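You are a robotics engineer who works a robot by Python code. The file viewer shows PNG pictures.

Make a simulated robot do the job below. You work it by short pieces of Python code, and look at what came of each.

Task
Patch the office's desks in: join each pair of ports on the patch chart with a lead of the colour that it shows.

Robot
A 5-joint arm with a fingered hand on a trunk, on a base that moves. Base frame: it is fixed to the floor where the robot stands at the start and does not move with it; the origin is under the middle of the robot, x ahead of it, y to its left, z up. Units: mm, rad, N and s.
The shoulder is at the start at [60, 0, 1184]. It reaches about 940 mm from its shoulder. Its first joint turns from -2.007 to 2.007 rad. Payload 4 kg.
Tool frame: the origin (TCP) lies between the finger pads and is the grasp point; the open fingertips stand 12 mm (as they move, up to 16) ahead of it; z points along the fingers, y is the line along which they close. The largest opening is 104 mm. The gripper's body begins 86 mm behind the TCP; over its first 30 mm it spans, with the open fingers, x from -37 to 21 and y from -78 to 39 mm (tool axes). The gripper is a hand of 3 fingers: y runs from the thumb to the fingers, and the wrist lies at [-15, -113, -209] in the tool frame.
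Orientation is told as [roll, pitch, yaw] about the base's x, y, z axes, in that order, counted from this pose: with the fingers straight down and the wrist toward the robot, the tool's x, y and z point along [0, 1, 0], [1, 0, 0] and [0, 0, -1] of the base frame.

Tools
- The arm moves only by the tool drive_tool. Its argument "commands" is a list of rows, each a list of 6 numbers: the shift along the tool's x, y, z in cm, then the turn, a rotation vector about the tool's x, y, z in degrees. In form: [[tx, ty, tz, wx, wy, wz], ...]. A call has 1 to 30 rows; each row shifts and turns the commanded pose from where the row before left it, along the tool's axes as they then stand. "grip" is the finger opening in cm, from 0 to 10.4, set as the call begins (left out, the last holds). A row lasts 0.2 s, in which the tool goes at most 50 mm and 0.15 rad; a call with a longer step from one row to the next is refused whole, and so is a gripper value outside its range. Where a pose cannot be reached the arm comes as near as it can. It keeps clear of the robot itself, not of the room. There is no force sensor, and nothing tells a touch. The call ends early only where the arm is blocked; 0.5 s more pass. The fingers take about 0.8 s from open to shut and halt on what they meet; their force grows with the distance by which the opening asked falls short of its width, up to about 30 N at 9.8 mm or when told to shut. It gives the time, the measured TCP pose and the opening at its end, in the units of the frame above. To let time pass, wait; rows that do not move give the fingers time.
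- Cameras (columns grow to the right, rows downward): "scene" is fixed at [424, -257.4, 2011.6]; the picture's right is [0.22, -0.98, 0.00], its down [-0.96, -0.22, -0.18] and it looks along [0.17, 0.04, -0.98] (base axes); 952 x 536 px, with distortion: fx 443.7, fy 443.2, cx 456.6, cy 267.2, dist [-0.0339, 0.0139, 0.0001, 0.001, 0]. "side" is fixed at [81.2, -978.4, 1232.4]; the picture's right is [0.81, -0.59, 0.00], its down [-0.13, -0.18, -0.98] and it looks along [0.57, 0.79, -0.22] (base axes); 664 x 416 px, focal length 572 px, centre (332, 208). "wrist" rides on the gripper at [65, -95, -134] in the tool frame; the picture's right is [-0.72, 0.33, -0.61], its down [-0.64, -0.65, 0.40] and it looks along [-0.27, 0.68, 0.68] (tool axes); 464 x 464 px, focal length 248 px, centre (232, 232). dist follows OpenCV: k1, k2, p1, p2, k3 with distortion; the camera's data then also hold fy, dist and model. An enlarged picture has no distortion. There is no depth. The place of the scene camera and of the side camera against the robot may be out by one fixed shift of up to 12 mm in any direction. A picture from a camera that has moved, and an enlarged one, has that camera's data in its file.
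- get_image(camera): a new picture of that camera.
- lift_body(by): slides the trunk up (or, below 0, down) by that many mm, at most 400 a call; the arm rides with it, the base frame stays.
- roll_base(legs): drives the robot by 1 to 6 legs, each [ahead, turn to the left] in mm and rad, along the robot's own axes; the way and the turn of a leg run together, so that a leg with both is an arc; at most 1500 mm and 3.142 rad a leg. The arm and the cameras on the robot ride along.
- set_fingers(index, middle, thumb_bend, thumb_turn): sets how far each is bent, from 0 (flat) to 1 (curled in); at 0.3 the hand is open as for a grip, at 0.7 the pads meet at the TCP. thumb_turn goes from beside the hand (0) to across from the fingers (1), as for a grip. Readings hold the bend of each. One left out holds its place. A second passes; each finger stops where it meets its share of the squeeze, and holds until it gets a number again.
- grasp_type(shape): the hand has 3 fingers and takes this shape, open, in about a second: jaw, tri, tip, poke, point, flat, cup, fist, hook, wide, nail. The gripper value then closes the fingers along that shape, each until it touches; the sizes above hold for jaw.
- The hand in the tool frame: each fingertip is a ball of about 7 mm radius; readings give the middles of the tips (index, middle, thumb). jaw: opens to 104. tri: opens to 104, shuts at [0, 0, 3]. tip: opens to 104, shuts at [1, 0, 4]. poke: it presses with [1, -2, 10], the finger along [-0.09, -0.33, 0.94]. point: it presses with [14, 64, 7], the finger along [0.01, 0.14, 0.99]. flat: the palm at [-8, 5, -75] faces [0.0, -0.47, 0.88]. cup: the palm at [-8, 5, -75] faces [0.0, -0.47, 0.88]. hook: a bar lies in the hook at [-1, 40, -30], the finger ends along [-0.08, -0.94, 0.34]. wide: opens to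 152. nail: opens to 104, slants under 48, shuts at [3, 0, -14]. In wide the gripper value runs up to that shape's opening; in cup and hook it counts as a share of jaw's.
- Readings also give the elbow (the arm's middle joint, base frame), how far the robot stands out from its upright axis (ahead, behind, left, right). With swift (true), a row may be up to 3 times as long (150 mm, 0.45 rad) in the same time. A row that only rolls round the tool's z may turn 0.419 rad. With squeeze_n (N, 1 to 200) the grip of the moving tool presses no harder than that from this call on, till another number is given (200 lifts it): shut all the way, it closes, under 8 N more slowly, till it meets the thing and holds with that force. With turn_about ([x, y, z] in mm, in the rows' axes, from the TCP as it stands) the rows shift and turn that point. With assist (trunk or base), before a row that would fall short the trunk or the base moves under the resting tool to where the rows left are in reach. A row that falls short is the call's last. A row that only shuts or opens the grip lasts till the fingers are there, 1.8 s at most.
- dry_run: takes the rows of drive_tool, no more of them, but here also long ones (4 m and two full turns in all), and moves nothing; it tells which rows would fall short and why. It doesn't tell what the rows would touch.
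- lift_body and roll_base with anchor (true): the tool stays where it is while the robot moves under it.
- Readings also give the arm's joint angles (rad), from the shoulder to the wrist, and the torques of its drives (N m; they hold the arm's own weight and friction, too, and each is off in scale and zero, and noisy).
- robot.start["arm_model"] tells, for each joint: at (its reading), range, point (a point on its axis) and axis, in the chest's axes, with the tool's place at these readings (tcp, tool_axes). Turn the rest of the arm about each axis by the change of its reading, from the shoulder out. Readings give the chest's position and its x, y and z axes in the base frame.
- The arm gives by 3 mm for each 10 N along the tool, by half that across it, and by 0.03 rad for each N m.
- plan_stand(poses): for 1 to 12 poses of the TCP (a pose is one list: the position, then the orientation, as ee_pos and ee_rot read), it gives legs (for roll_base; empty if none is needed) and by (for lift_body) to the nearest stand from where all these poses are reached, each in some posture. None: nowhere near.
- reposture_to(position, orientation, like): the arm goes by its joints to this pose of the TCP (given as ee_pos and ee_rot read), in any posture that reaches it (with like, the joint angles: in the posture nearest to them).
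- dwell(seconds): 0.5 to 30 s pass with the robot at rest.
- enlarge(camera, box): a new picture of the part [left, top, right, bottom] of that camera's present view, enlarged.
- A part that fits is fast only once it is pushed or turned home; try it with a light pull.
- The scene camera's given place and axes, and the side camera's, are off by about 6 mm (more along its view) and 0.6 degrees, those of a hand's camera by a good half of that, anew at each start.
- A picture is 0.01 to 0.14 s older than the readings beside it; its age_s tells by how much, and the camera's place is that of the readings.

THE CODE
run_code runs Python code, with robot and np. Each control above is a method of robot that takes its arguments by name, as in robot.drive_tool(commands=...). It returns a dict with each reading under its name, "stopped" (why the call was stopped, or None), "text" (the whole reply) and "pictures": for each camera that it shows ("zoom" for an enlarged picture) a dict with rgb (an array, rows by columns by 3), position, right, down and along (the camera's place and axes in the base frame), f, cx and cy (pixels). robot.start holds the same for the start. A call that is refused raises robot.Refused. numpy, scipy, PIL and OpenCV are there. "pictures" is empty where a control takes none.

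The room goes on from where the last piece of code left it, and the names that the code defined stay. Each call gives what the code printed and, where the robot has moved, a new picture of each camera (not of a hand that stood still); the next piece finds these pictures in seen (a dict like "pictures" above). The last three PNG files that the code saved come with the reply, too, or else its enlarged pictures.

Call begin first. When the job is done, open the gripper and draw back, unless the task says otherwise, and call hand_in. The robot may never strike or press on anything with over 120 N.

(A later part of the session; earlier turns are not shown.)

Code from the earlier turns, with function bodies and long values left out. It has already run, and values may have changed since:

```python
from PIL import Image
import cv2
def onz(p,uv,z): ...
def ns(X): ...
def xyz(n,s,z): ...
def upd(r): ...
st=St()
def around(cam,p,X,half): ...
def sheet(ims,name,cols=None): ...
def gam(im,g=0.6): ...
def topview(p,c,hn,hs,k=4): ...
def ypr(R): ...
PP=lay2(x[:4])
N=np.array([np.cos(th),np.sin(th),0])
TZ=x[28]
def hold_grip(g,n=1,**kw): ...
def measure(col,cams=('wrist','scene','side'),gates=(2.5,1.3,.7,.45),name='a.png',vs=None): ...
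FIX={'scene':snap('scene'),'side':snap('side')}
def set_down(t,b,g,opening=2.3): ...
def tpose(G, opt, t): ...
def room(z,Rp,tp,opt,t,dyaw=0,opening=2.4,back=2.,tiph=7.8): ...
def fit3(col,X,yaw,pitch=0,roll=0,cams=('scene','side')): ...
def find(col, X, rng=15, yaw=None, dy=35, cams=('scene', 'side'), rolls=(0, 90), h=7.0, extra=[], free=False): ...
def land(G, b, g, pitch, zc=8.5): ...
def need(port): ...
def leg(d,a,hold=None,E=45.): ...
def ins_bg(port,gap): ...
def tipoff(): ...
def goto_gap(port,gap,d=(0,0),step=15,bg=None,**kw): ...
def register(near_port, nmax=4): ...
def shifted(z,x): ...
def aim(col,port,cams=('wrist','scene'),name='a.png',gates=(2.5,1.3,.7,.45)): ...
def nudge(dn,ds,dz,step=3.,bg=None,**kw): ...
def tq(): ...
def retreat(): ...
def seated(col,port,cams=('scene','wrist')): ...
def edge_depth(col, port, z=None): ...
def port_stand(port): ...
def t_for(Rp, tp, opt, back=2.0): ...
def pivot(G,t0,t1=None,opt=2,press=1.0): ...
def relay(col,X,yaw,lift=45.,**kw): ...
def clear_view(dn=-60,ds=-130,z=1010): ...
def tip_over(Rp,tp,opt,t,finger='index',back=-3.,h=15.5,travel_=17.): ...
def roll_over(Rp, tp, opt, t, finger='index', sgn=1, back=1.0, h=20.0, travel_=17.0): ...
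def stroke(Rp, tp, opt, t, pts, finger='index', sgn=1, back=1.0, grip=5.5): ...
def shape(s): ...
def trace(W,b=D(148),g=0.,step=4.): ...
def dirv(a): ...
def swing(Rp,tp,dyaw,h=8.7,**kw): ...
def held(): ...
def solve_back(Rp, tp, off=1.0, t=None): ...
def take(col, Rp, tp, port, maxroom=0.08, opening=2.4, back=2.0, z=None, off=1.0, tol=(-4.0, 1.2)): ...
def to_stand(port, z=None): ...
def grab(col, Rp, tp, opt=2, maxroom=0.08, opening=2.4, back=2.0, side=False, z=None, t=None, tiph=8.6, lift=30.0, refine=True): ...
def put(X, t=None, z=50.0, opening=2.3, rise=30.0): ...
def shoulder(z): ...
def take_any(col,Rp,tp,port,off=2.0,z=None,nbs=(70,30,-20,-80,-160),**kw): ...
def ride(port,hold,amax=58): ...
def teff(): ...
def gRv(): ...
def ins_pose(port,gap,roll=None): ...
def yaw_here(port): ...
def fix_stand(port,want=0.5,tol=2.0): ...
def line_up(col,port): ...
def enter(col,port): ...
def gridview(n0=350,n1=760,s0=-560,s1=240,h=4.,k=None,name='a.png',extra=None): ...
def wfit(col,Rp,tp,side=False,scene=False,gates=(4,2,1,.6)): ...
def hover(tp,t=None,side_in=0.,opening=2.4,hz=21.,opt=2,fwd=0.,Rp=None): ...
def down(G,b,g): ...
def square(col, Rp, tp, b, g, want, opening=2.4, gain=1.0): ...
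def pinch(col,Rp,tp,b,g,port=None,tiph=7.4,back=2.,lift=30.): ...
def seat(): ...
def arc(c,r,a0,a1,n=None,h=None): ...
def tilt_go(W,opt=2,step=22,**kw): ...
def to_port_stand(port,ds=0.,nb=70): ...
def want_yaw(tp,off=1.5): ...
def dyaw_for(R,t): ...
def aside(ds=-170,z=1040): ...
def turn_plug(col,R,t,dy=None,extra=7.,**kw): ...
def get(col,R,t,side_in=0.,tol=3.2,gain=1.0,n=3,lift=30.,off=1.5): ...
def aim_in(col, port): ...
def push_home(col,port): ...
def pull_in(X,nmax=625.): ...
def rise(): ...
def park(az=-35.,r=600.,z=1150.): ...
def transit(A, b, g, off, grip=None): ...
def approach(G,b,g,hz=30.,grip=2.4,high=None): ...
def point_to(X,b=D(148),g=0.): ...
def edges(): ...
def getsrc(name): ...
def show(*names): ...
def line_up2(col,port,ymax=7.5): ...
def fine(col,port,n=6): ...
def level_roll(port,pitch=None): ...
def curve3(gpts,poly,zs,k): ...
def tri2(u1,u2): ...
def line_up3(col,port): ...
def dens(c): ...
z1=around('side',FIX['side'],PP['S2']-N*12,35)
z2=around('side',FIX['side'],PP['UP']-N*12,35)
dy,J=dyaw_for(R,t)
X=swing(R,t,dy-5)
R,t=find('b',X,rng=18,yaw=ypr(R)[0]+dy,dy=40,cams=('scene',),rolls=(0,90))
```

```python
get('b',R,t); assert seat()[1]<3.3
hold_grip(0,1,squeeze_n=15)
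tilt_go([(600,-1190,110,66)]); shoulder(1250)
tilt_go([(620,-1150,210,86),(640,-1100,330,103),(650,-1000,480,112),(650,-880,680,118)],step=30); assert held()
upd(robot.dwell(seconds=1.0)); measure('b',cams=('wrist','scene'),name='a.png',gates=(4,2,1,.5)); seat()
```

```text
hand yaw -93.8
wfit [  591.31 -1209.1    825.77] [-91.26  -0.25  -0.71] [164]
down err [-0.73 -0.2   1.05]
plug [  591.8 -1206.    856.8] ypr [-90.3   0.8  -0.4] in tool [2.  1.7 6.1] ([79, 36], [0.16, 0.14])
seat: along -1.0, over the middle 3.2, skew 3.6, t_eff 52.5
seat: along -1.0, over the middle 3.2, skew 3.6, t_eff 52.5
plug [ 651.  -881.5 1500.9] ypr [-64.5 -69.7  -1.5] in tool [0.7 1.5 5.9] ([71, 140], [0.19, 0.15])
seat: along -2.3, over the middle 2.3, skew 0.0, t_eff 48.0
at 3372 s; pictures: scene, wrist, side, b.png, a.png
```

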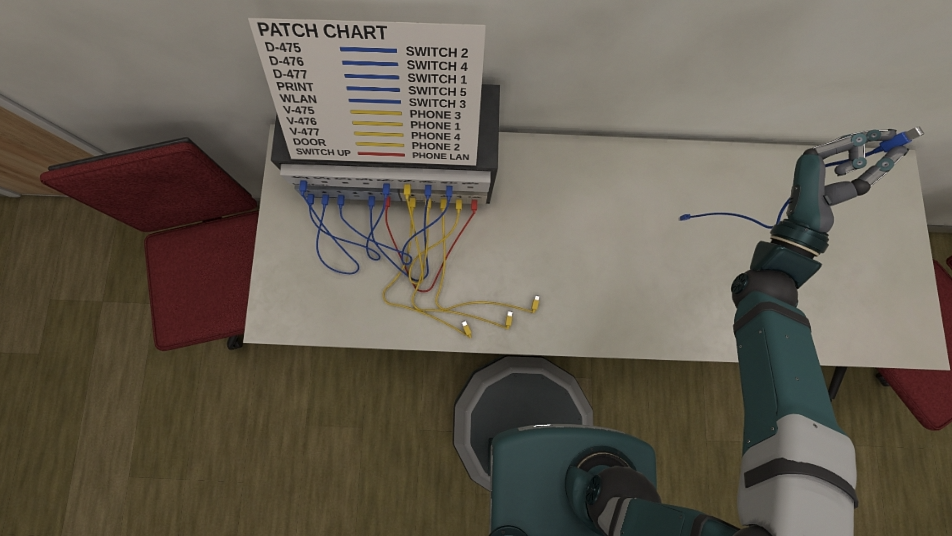

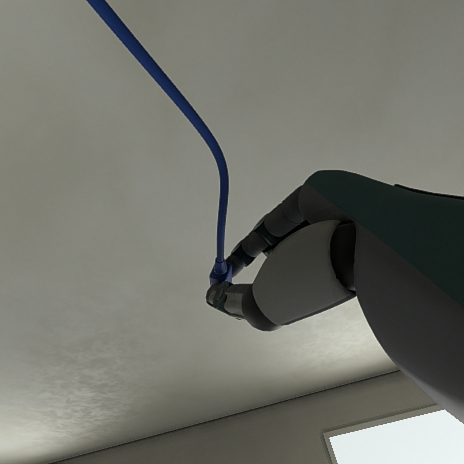

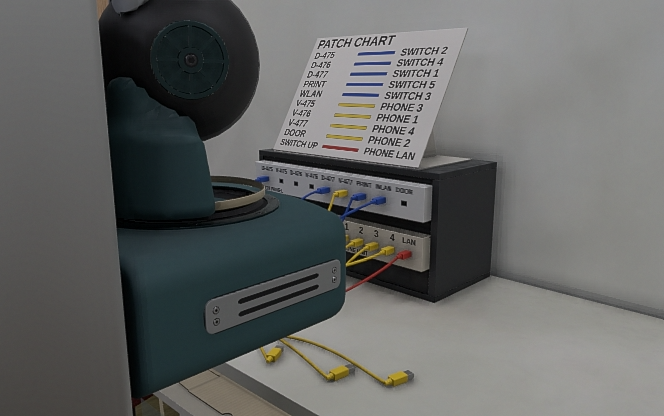

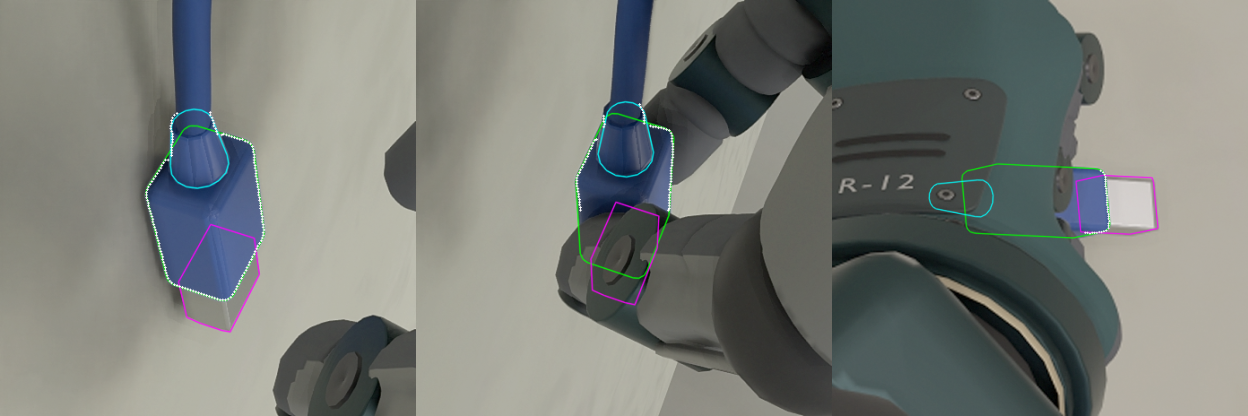

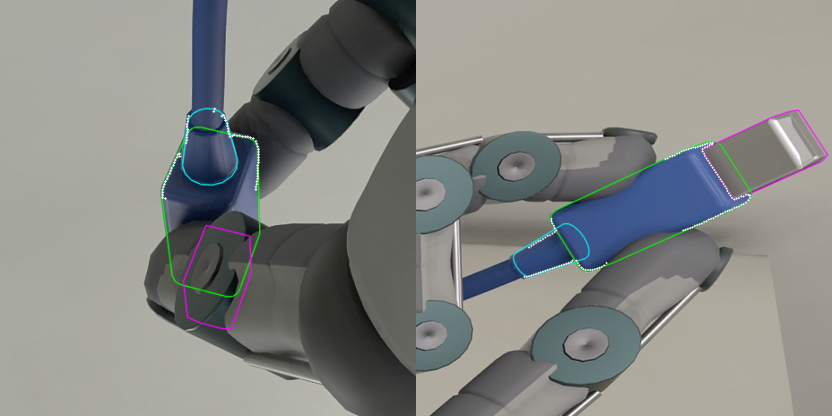

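```python
X=onz(FIX['scene'],np.array([683,218.]),TZ+150); print(ns(X), ns(X-st.p))
shoulder(1300)
tilt_go([(640,-720,710,118),(615,-560,715,118),(570,-400,715,118),(505,-290,715,118),(480,-170,710,118),(470,-80,690,118)],step=22); assert held()
upd(robot.dwell(seconds=1.5))
```

```text
[ 708.14 -881.27  969.91] [  60.96   -4.16 -528.89]
at 3388 s; pictures: scene, wrist, side
```

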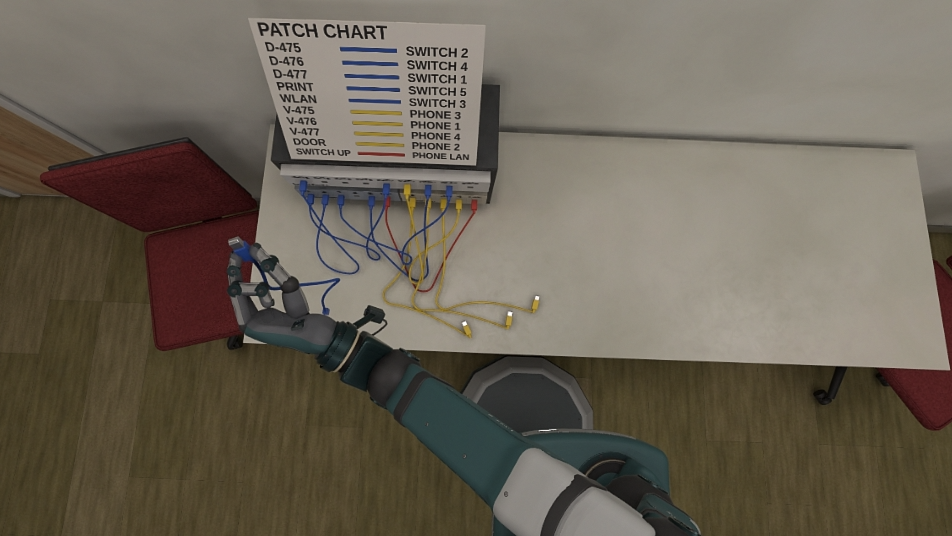

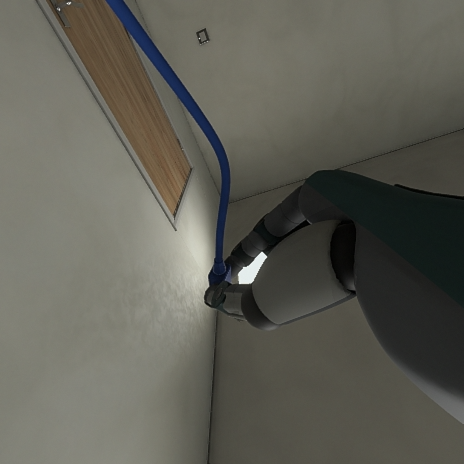

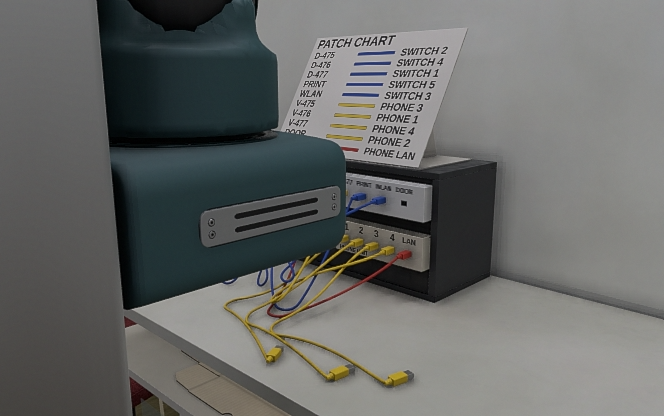

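```python
X=onz(FIX['scene'],np.array([326,311.]),TZ+170); print(ns(X),ns(st.p))
z=around('scene',FIX['scene'],X,40); im=topview(z,X,35,55,10); Image.fromarray(gam(im,0.7)).save('a.png')
o=gridview(380,640,-150,200,h=250,name='b.png')
```

```text
[443.7  -29.69 989.91] [ 468.28  -80.22 1504.9 ]
at 3391 s; pictures: a.png, b.png
```

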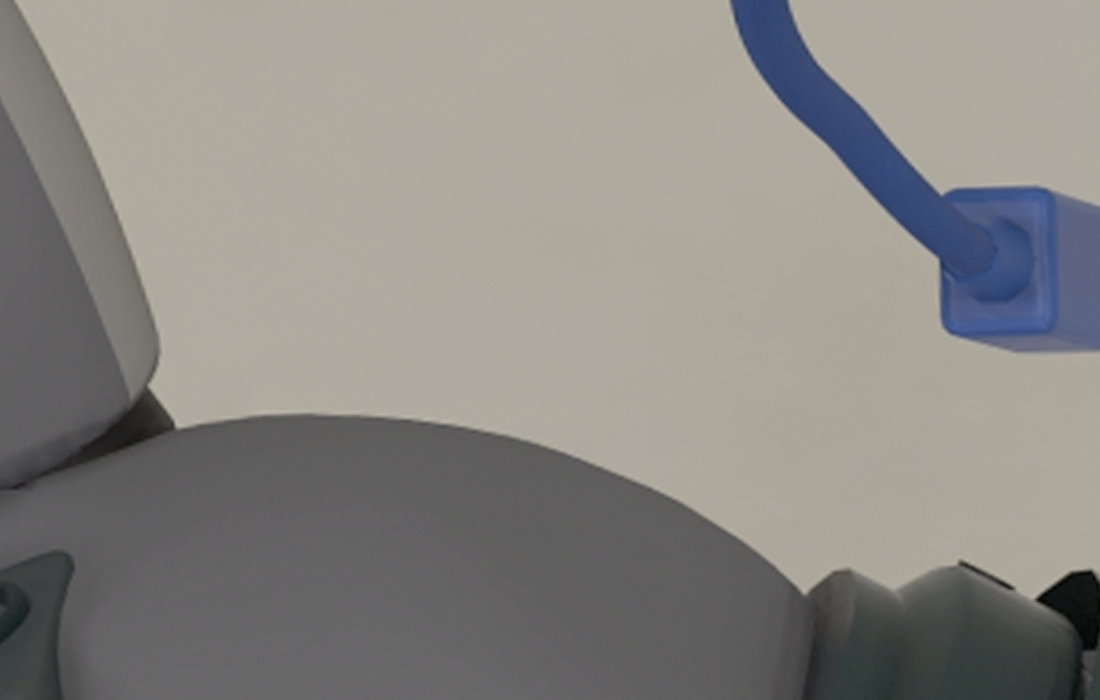

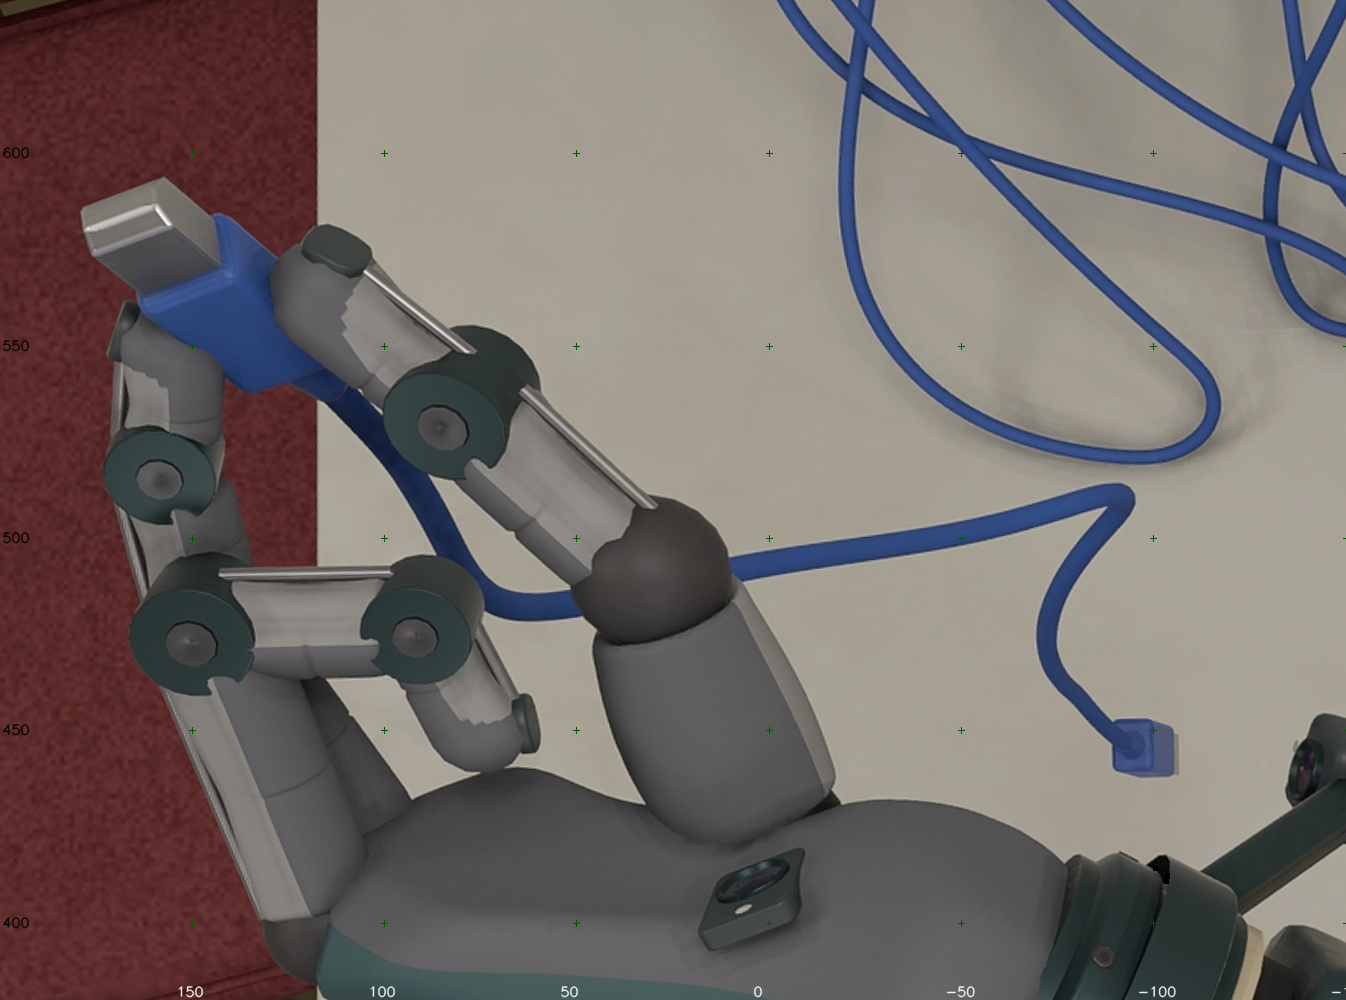

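```python
tilt_go([(515,-85,600,118)],step=10); upd(robot.dwell(seconds=4))
tilt_go([(515,-85,548,118)],step=5); assert held()
o=gridview(380,640,-200,150,h=20,name='a.png')
tilt_go([(508,-45,525,118),(497,0,495,116),(480,70,430,110),(480,120,370,102)],step=12); assert held()
o=gridview(330,780,-300,260,name='b.png')
```

```text
at 3406 s; pictures: scene, wrist, side, a.png, b.png
```

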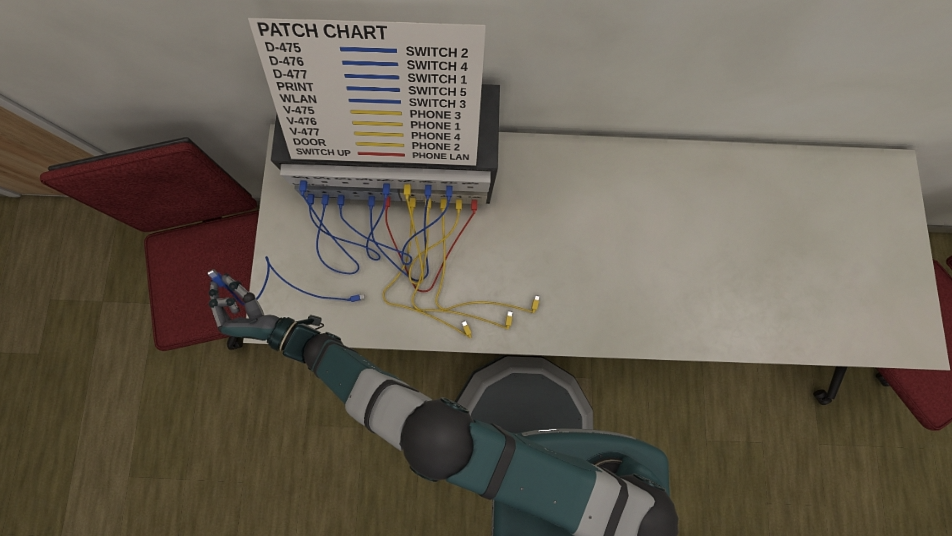

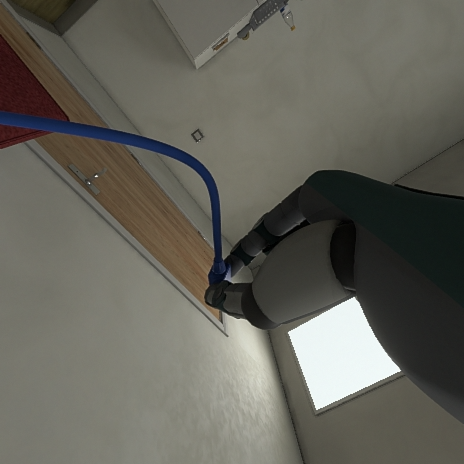

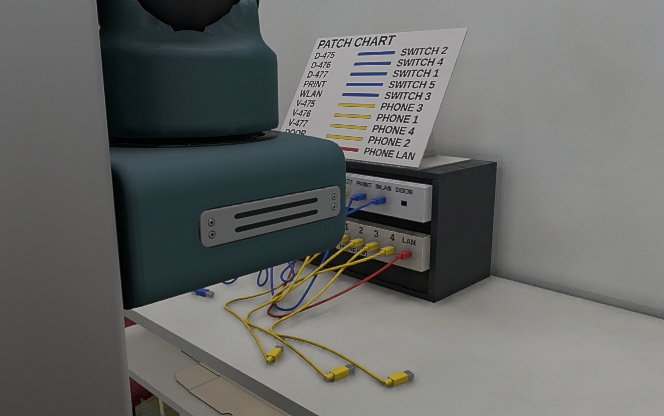

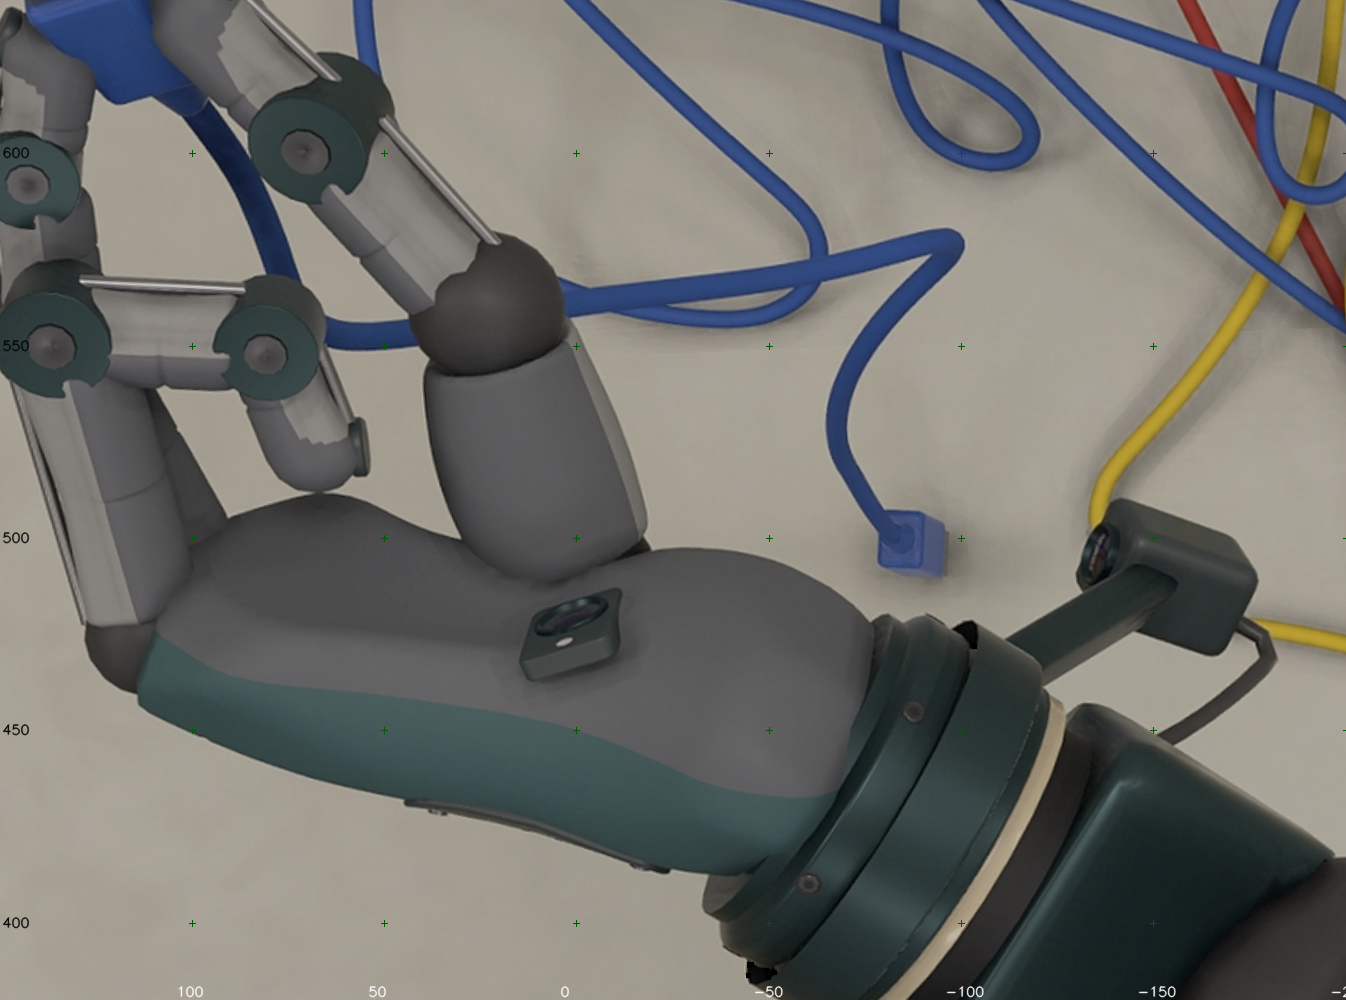

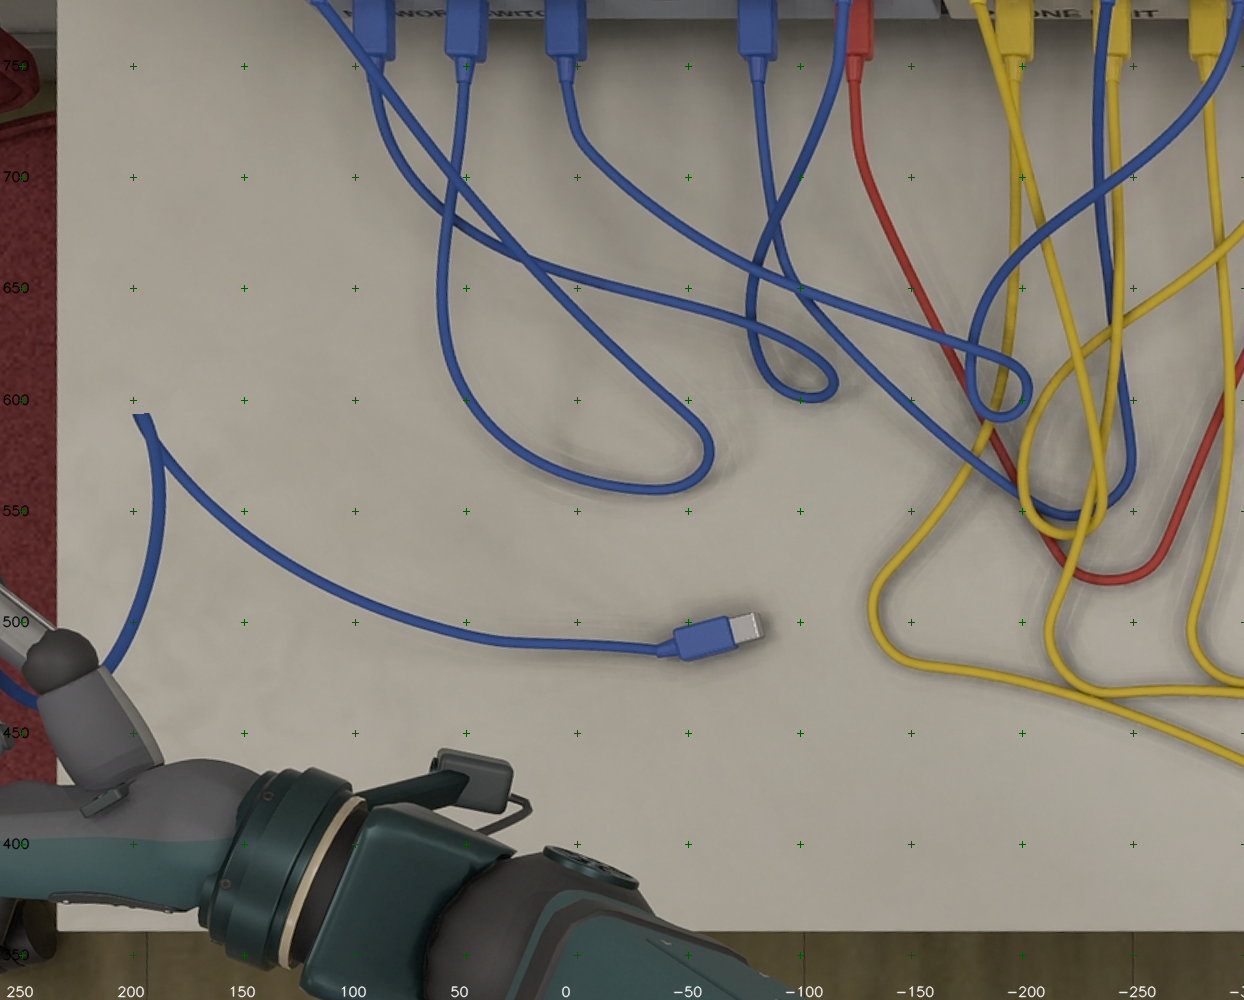

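```python
shoulder(1180)
tilt_go([(450,125,310,94),(450,125,265,86)],step=14); assert held()
o=gridview(330,780,-300,260,name='a.png')
tilt_go([(520,135,262,83),(600,115,255,78)],step=14); assert held()
o=gridview(330,780,-300,260,name='b.png')
```

```text
at 3414 s; pictures: scene, wrist, side, a.png, b.png
```

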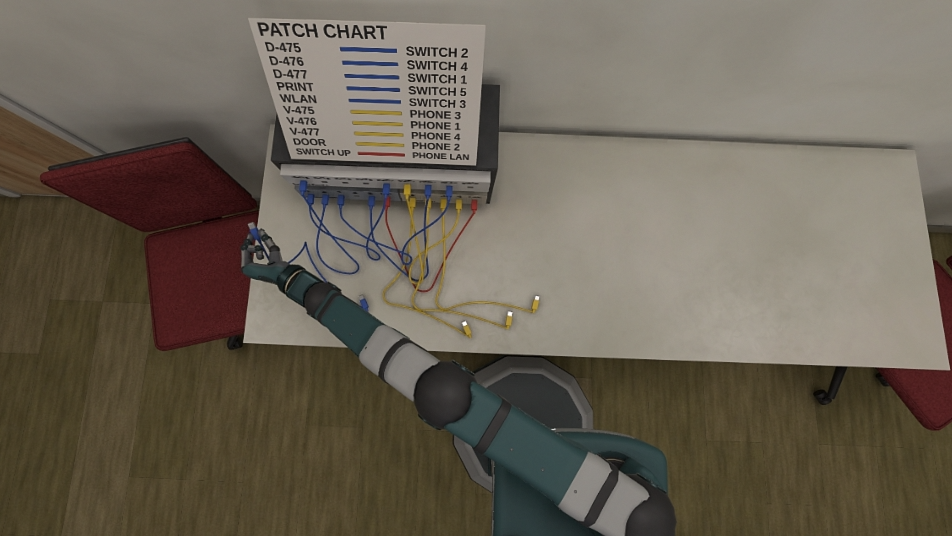

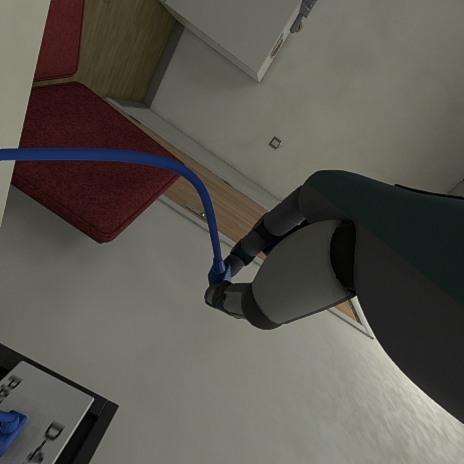

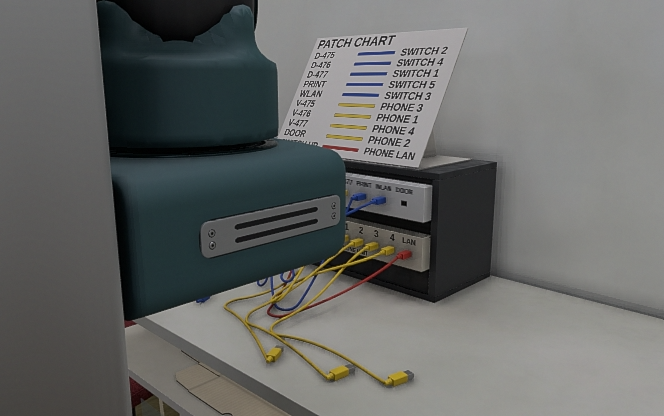

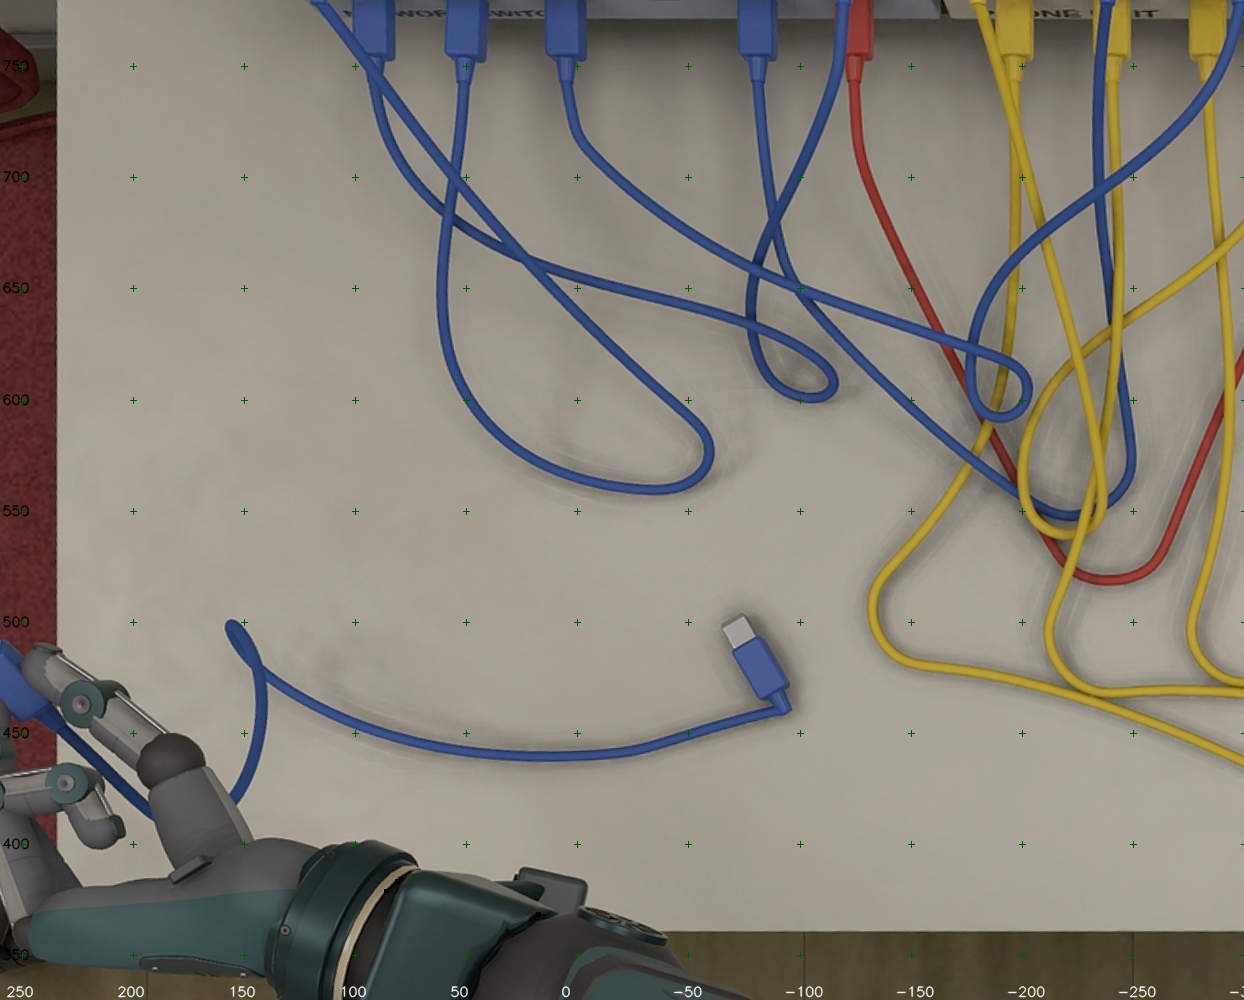

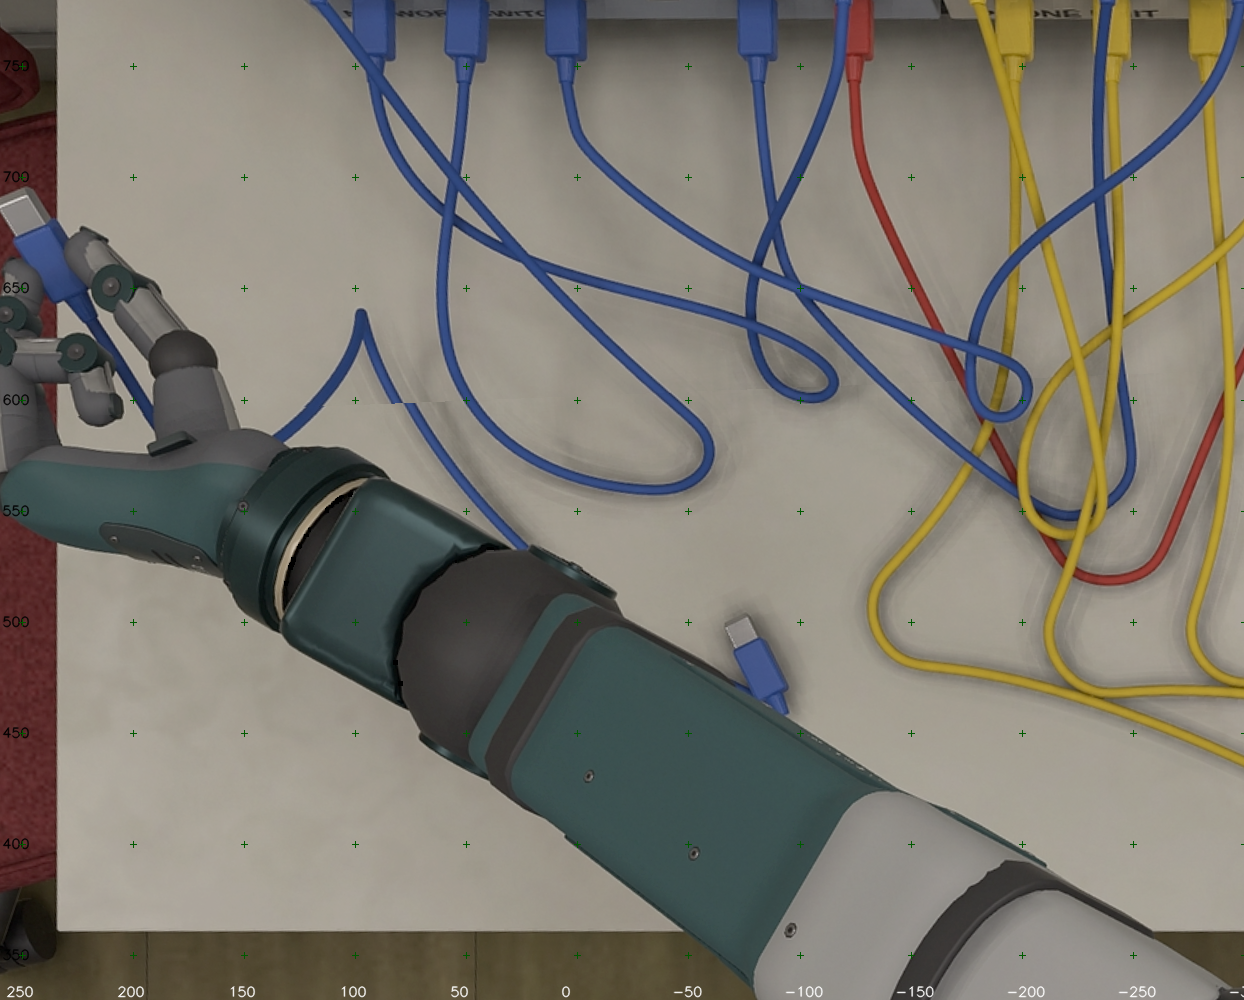

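```python
tilt_go([(530,135,255,80),(480,140,240,78),(490,145,170,66)],step=14); assert held()
o=gridview(330,780,-300,260,name='a.png')
tilt_go([(550,130,155,60),(610,90,165,58)],step=14); assert held()
o=gridview(330,780,-300,260,name='b.png')
```

```text
at 3420 s; pictures: scene, wrist, side, a.png, b.png
```

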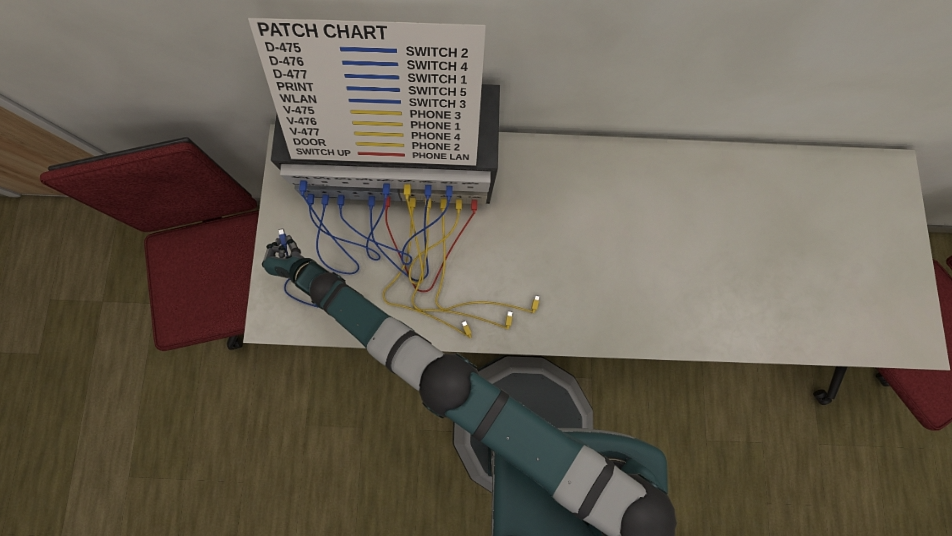

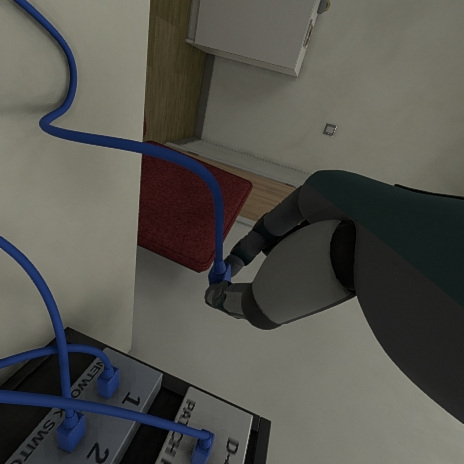

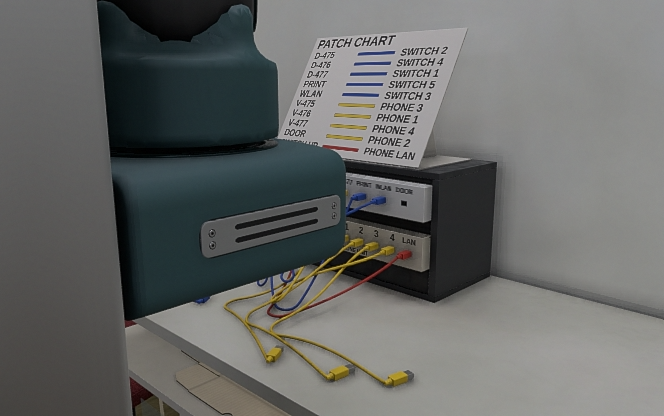

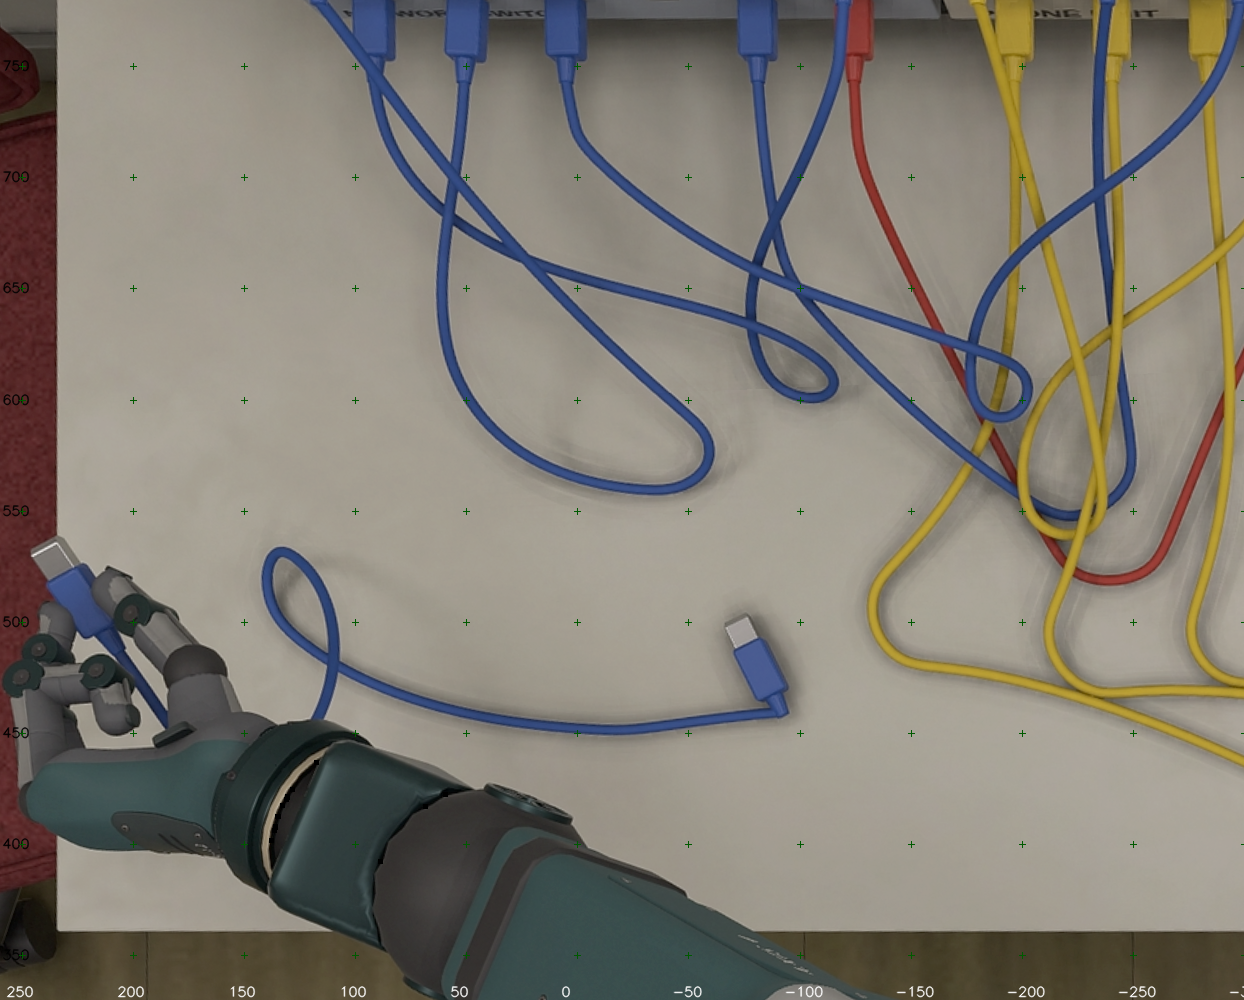

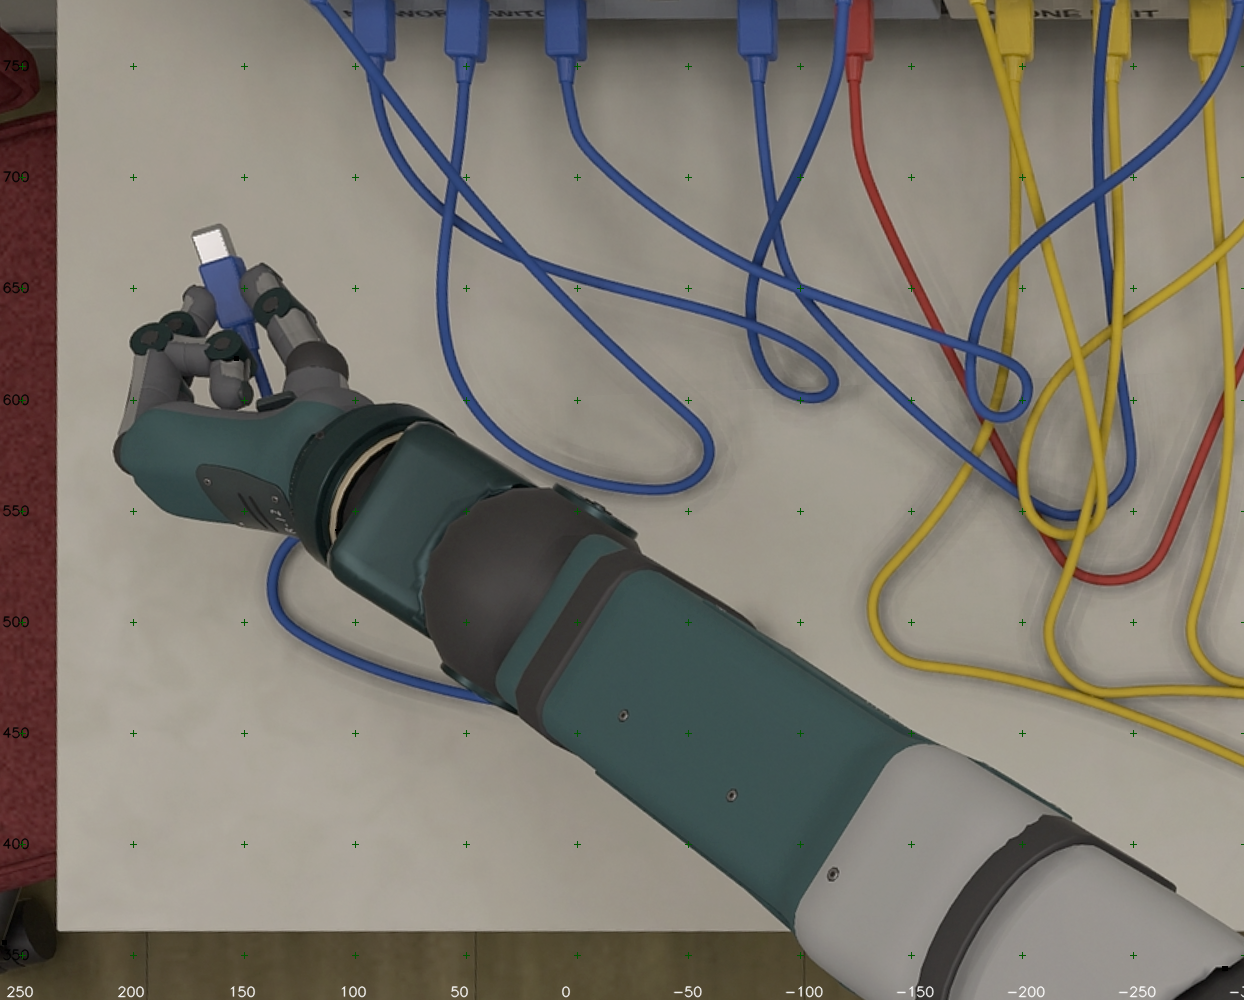

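```python
tilt_go([(635,20,180,58),(660,-45,170,54),(680,-58,145,52),(692,-60,122,52)],step=16); assert held()
measure('b',cams=('wrist','scene'),name='b.png',gates=(4,2,1,.5)); seat(); print(yaw_here('S4'))
o=gridview(330,780,-300,260,name='a.png')
```

```text
plug [692.5 -58.7 940. ] ypr [-2.2 -6.6  1.4] in tool [1.6 1.  6.6] ([58, 69], [0.17, 0.27])
seat: along -1.2, over the middle 2.9, skew -5.0, t_eff 45.0
(np.float64(-3.355288277479859), np.float64(670.0408647581907))
at 3424 s; pictures: scene, wrist, side, b.png, a.png
```

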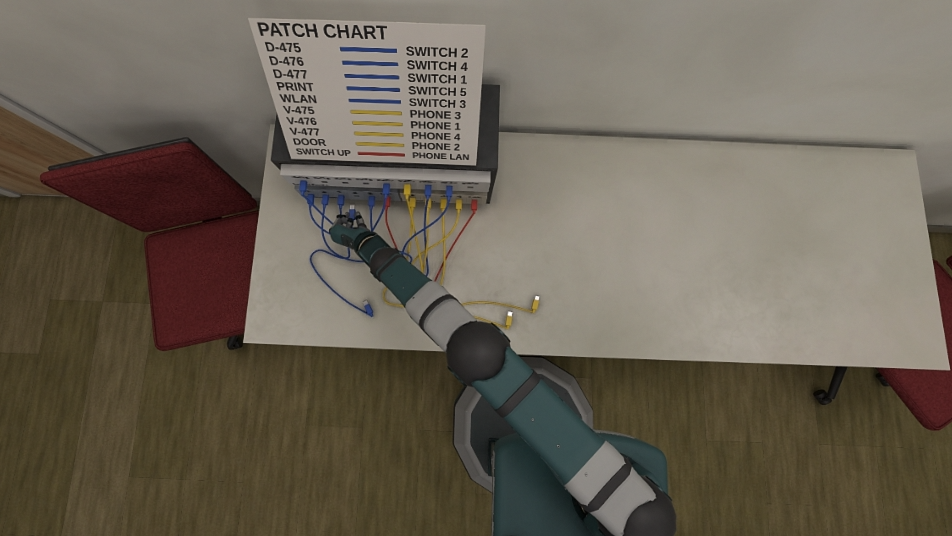

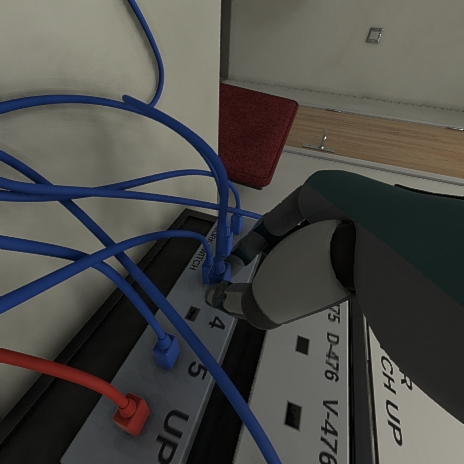

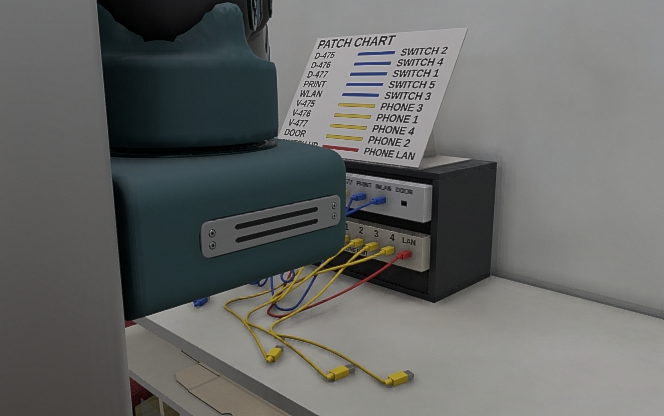

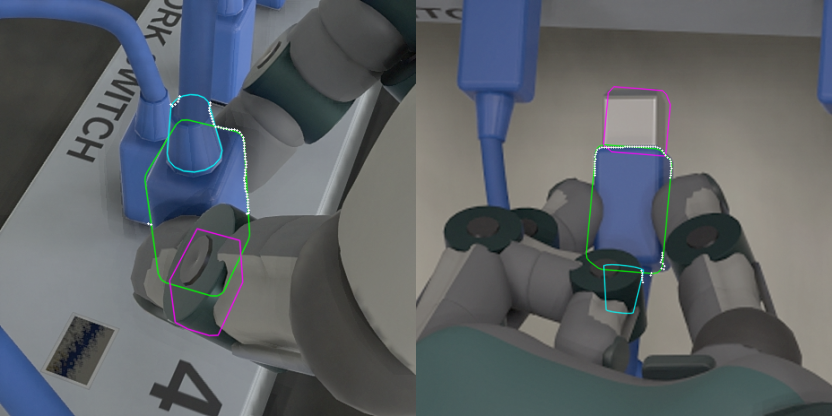

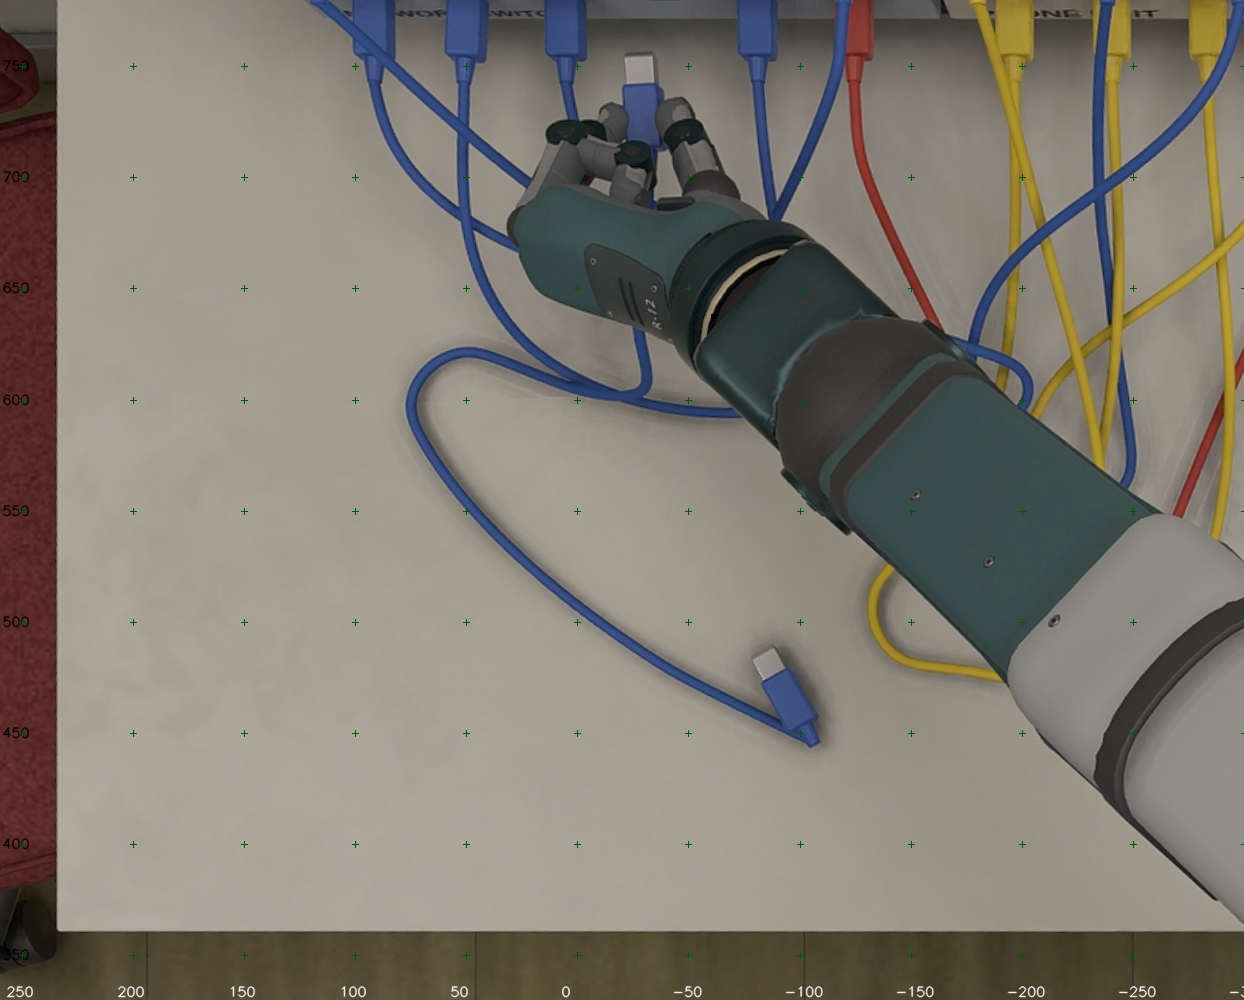

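```python
shoulder(1085); goto_gap('S4',14,d=(0,3)); goto_gap('S4',10); e,a=aim('b','S4',name=None)
if abs((a[2]+90)%180-90)>2.0:
    e,a=aim('b','S4',name=None); x=level_roll('S4',min(a[1],0)); goto_gap('S4',8,bg=tuple(x))
fine('b','S4'); print(st.a); sheet(st.ims,'a.png')
```

```text
tip [-8.38  2.13 -2.14] ypr [ 2.2 -4.6 -1.8] reg 2 ([76, 67], [0.15, 0.11])
tip [-8.4   2.16 -2.16] ypr [ 2.3 -4.6 -1.9] reg 2 ([77, 64], [0.15, 0.09])
tip [-4.66  0.75 -0.29] ypr [ 2.1 -4.8 -2.2] reg 2 ([69, 66], [0.14, 0.08])
tip [-2.43 -0.09 -0.14] ypr [ 1.9 -4.8 -2.2] reg 1 ([75, 64], [0.15, 0.11])
[ 1.92 -4.82 -2.25]
at 3430 s; pictures: scene, wrist, side, a.png
```

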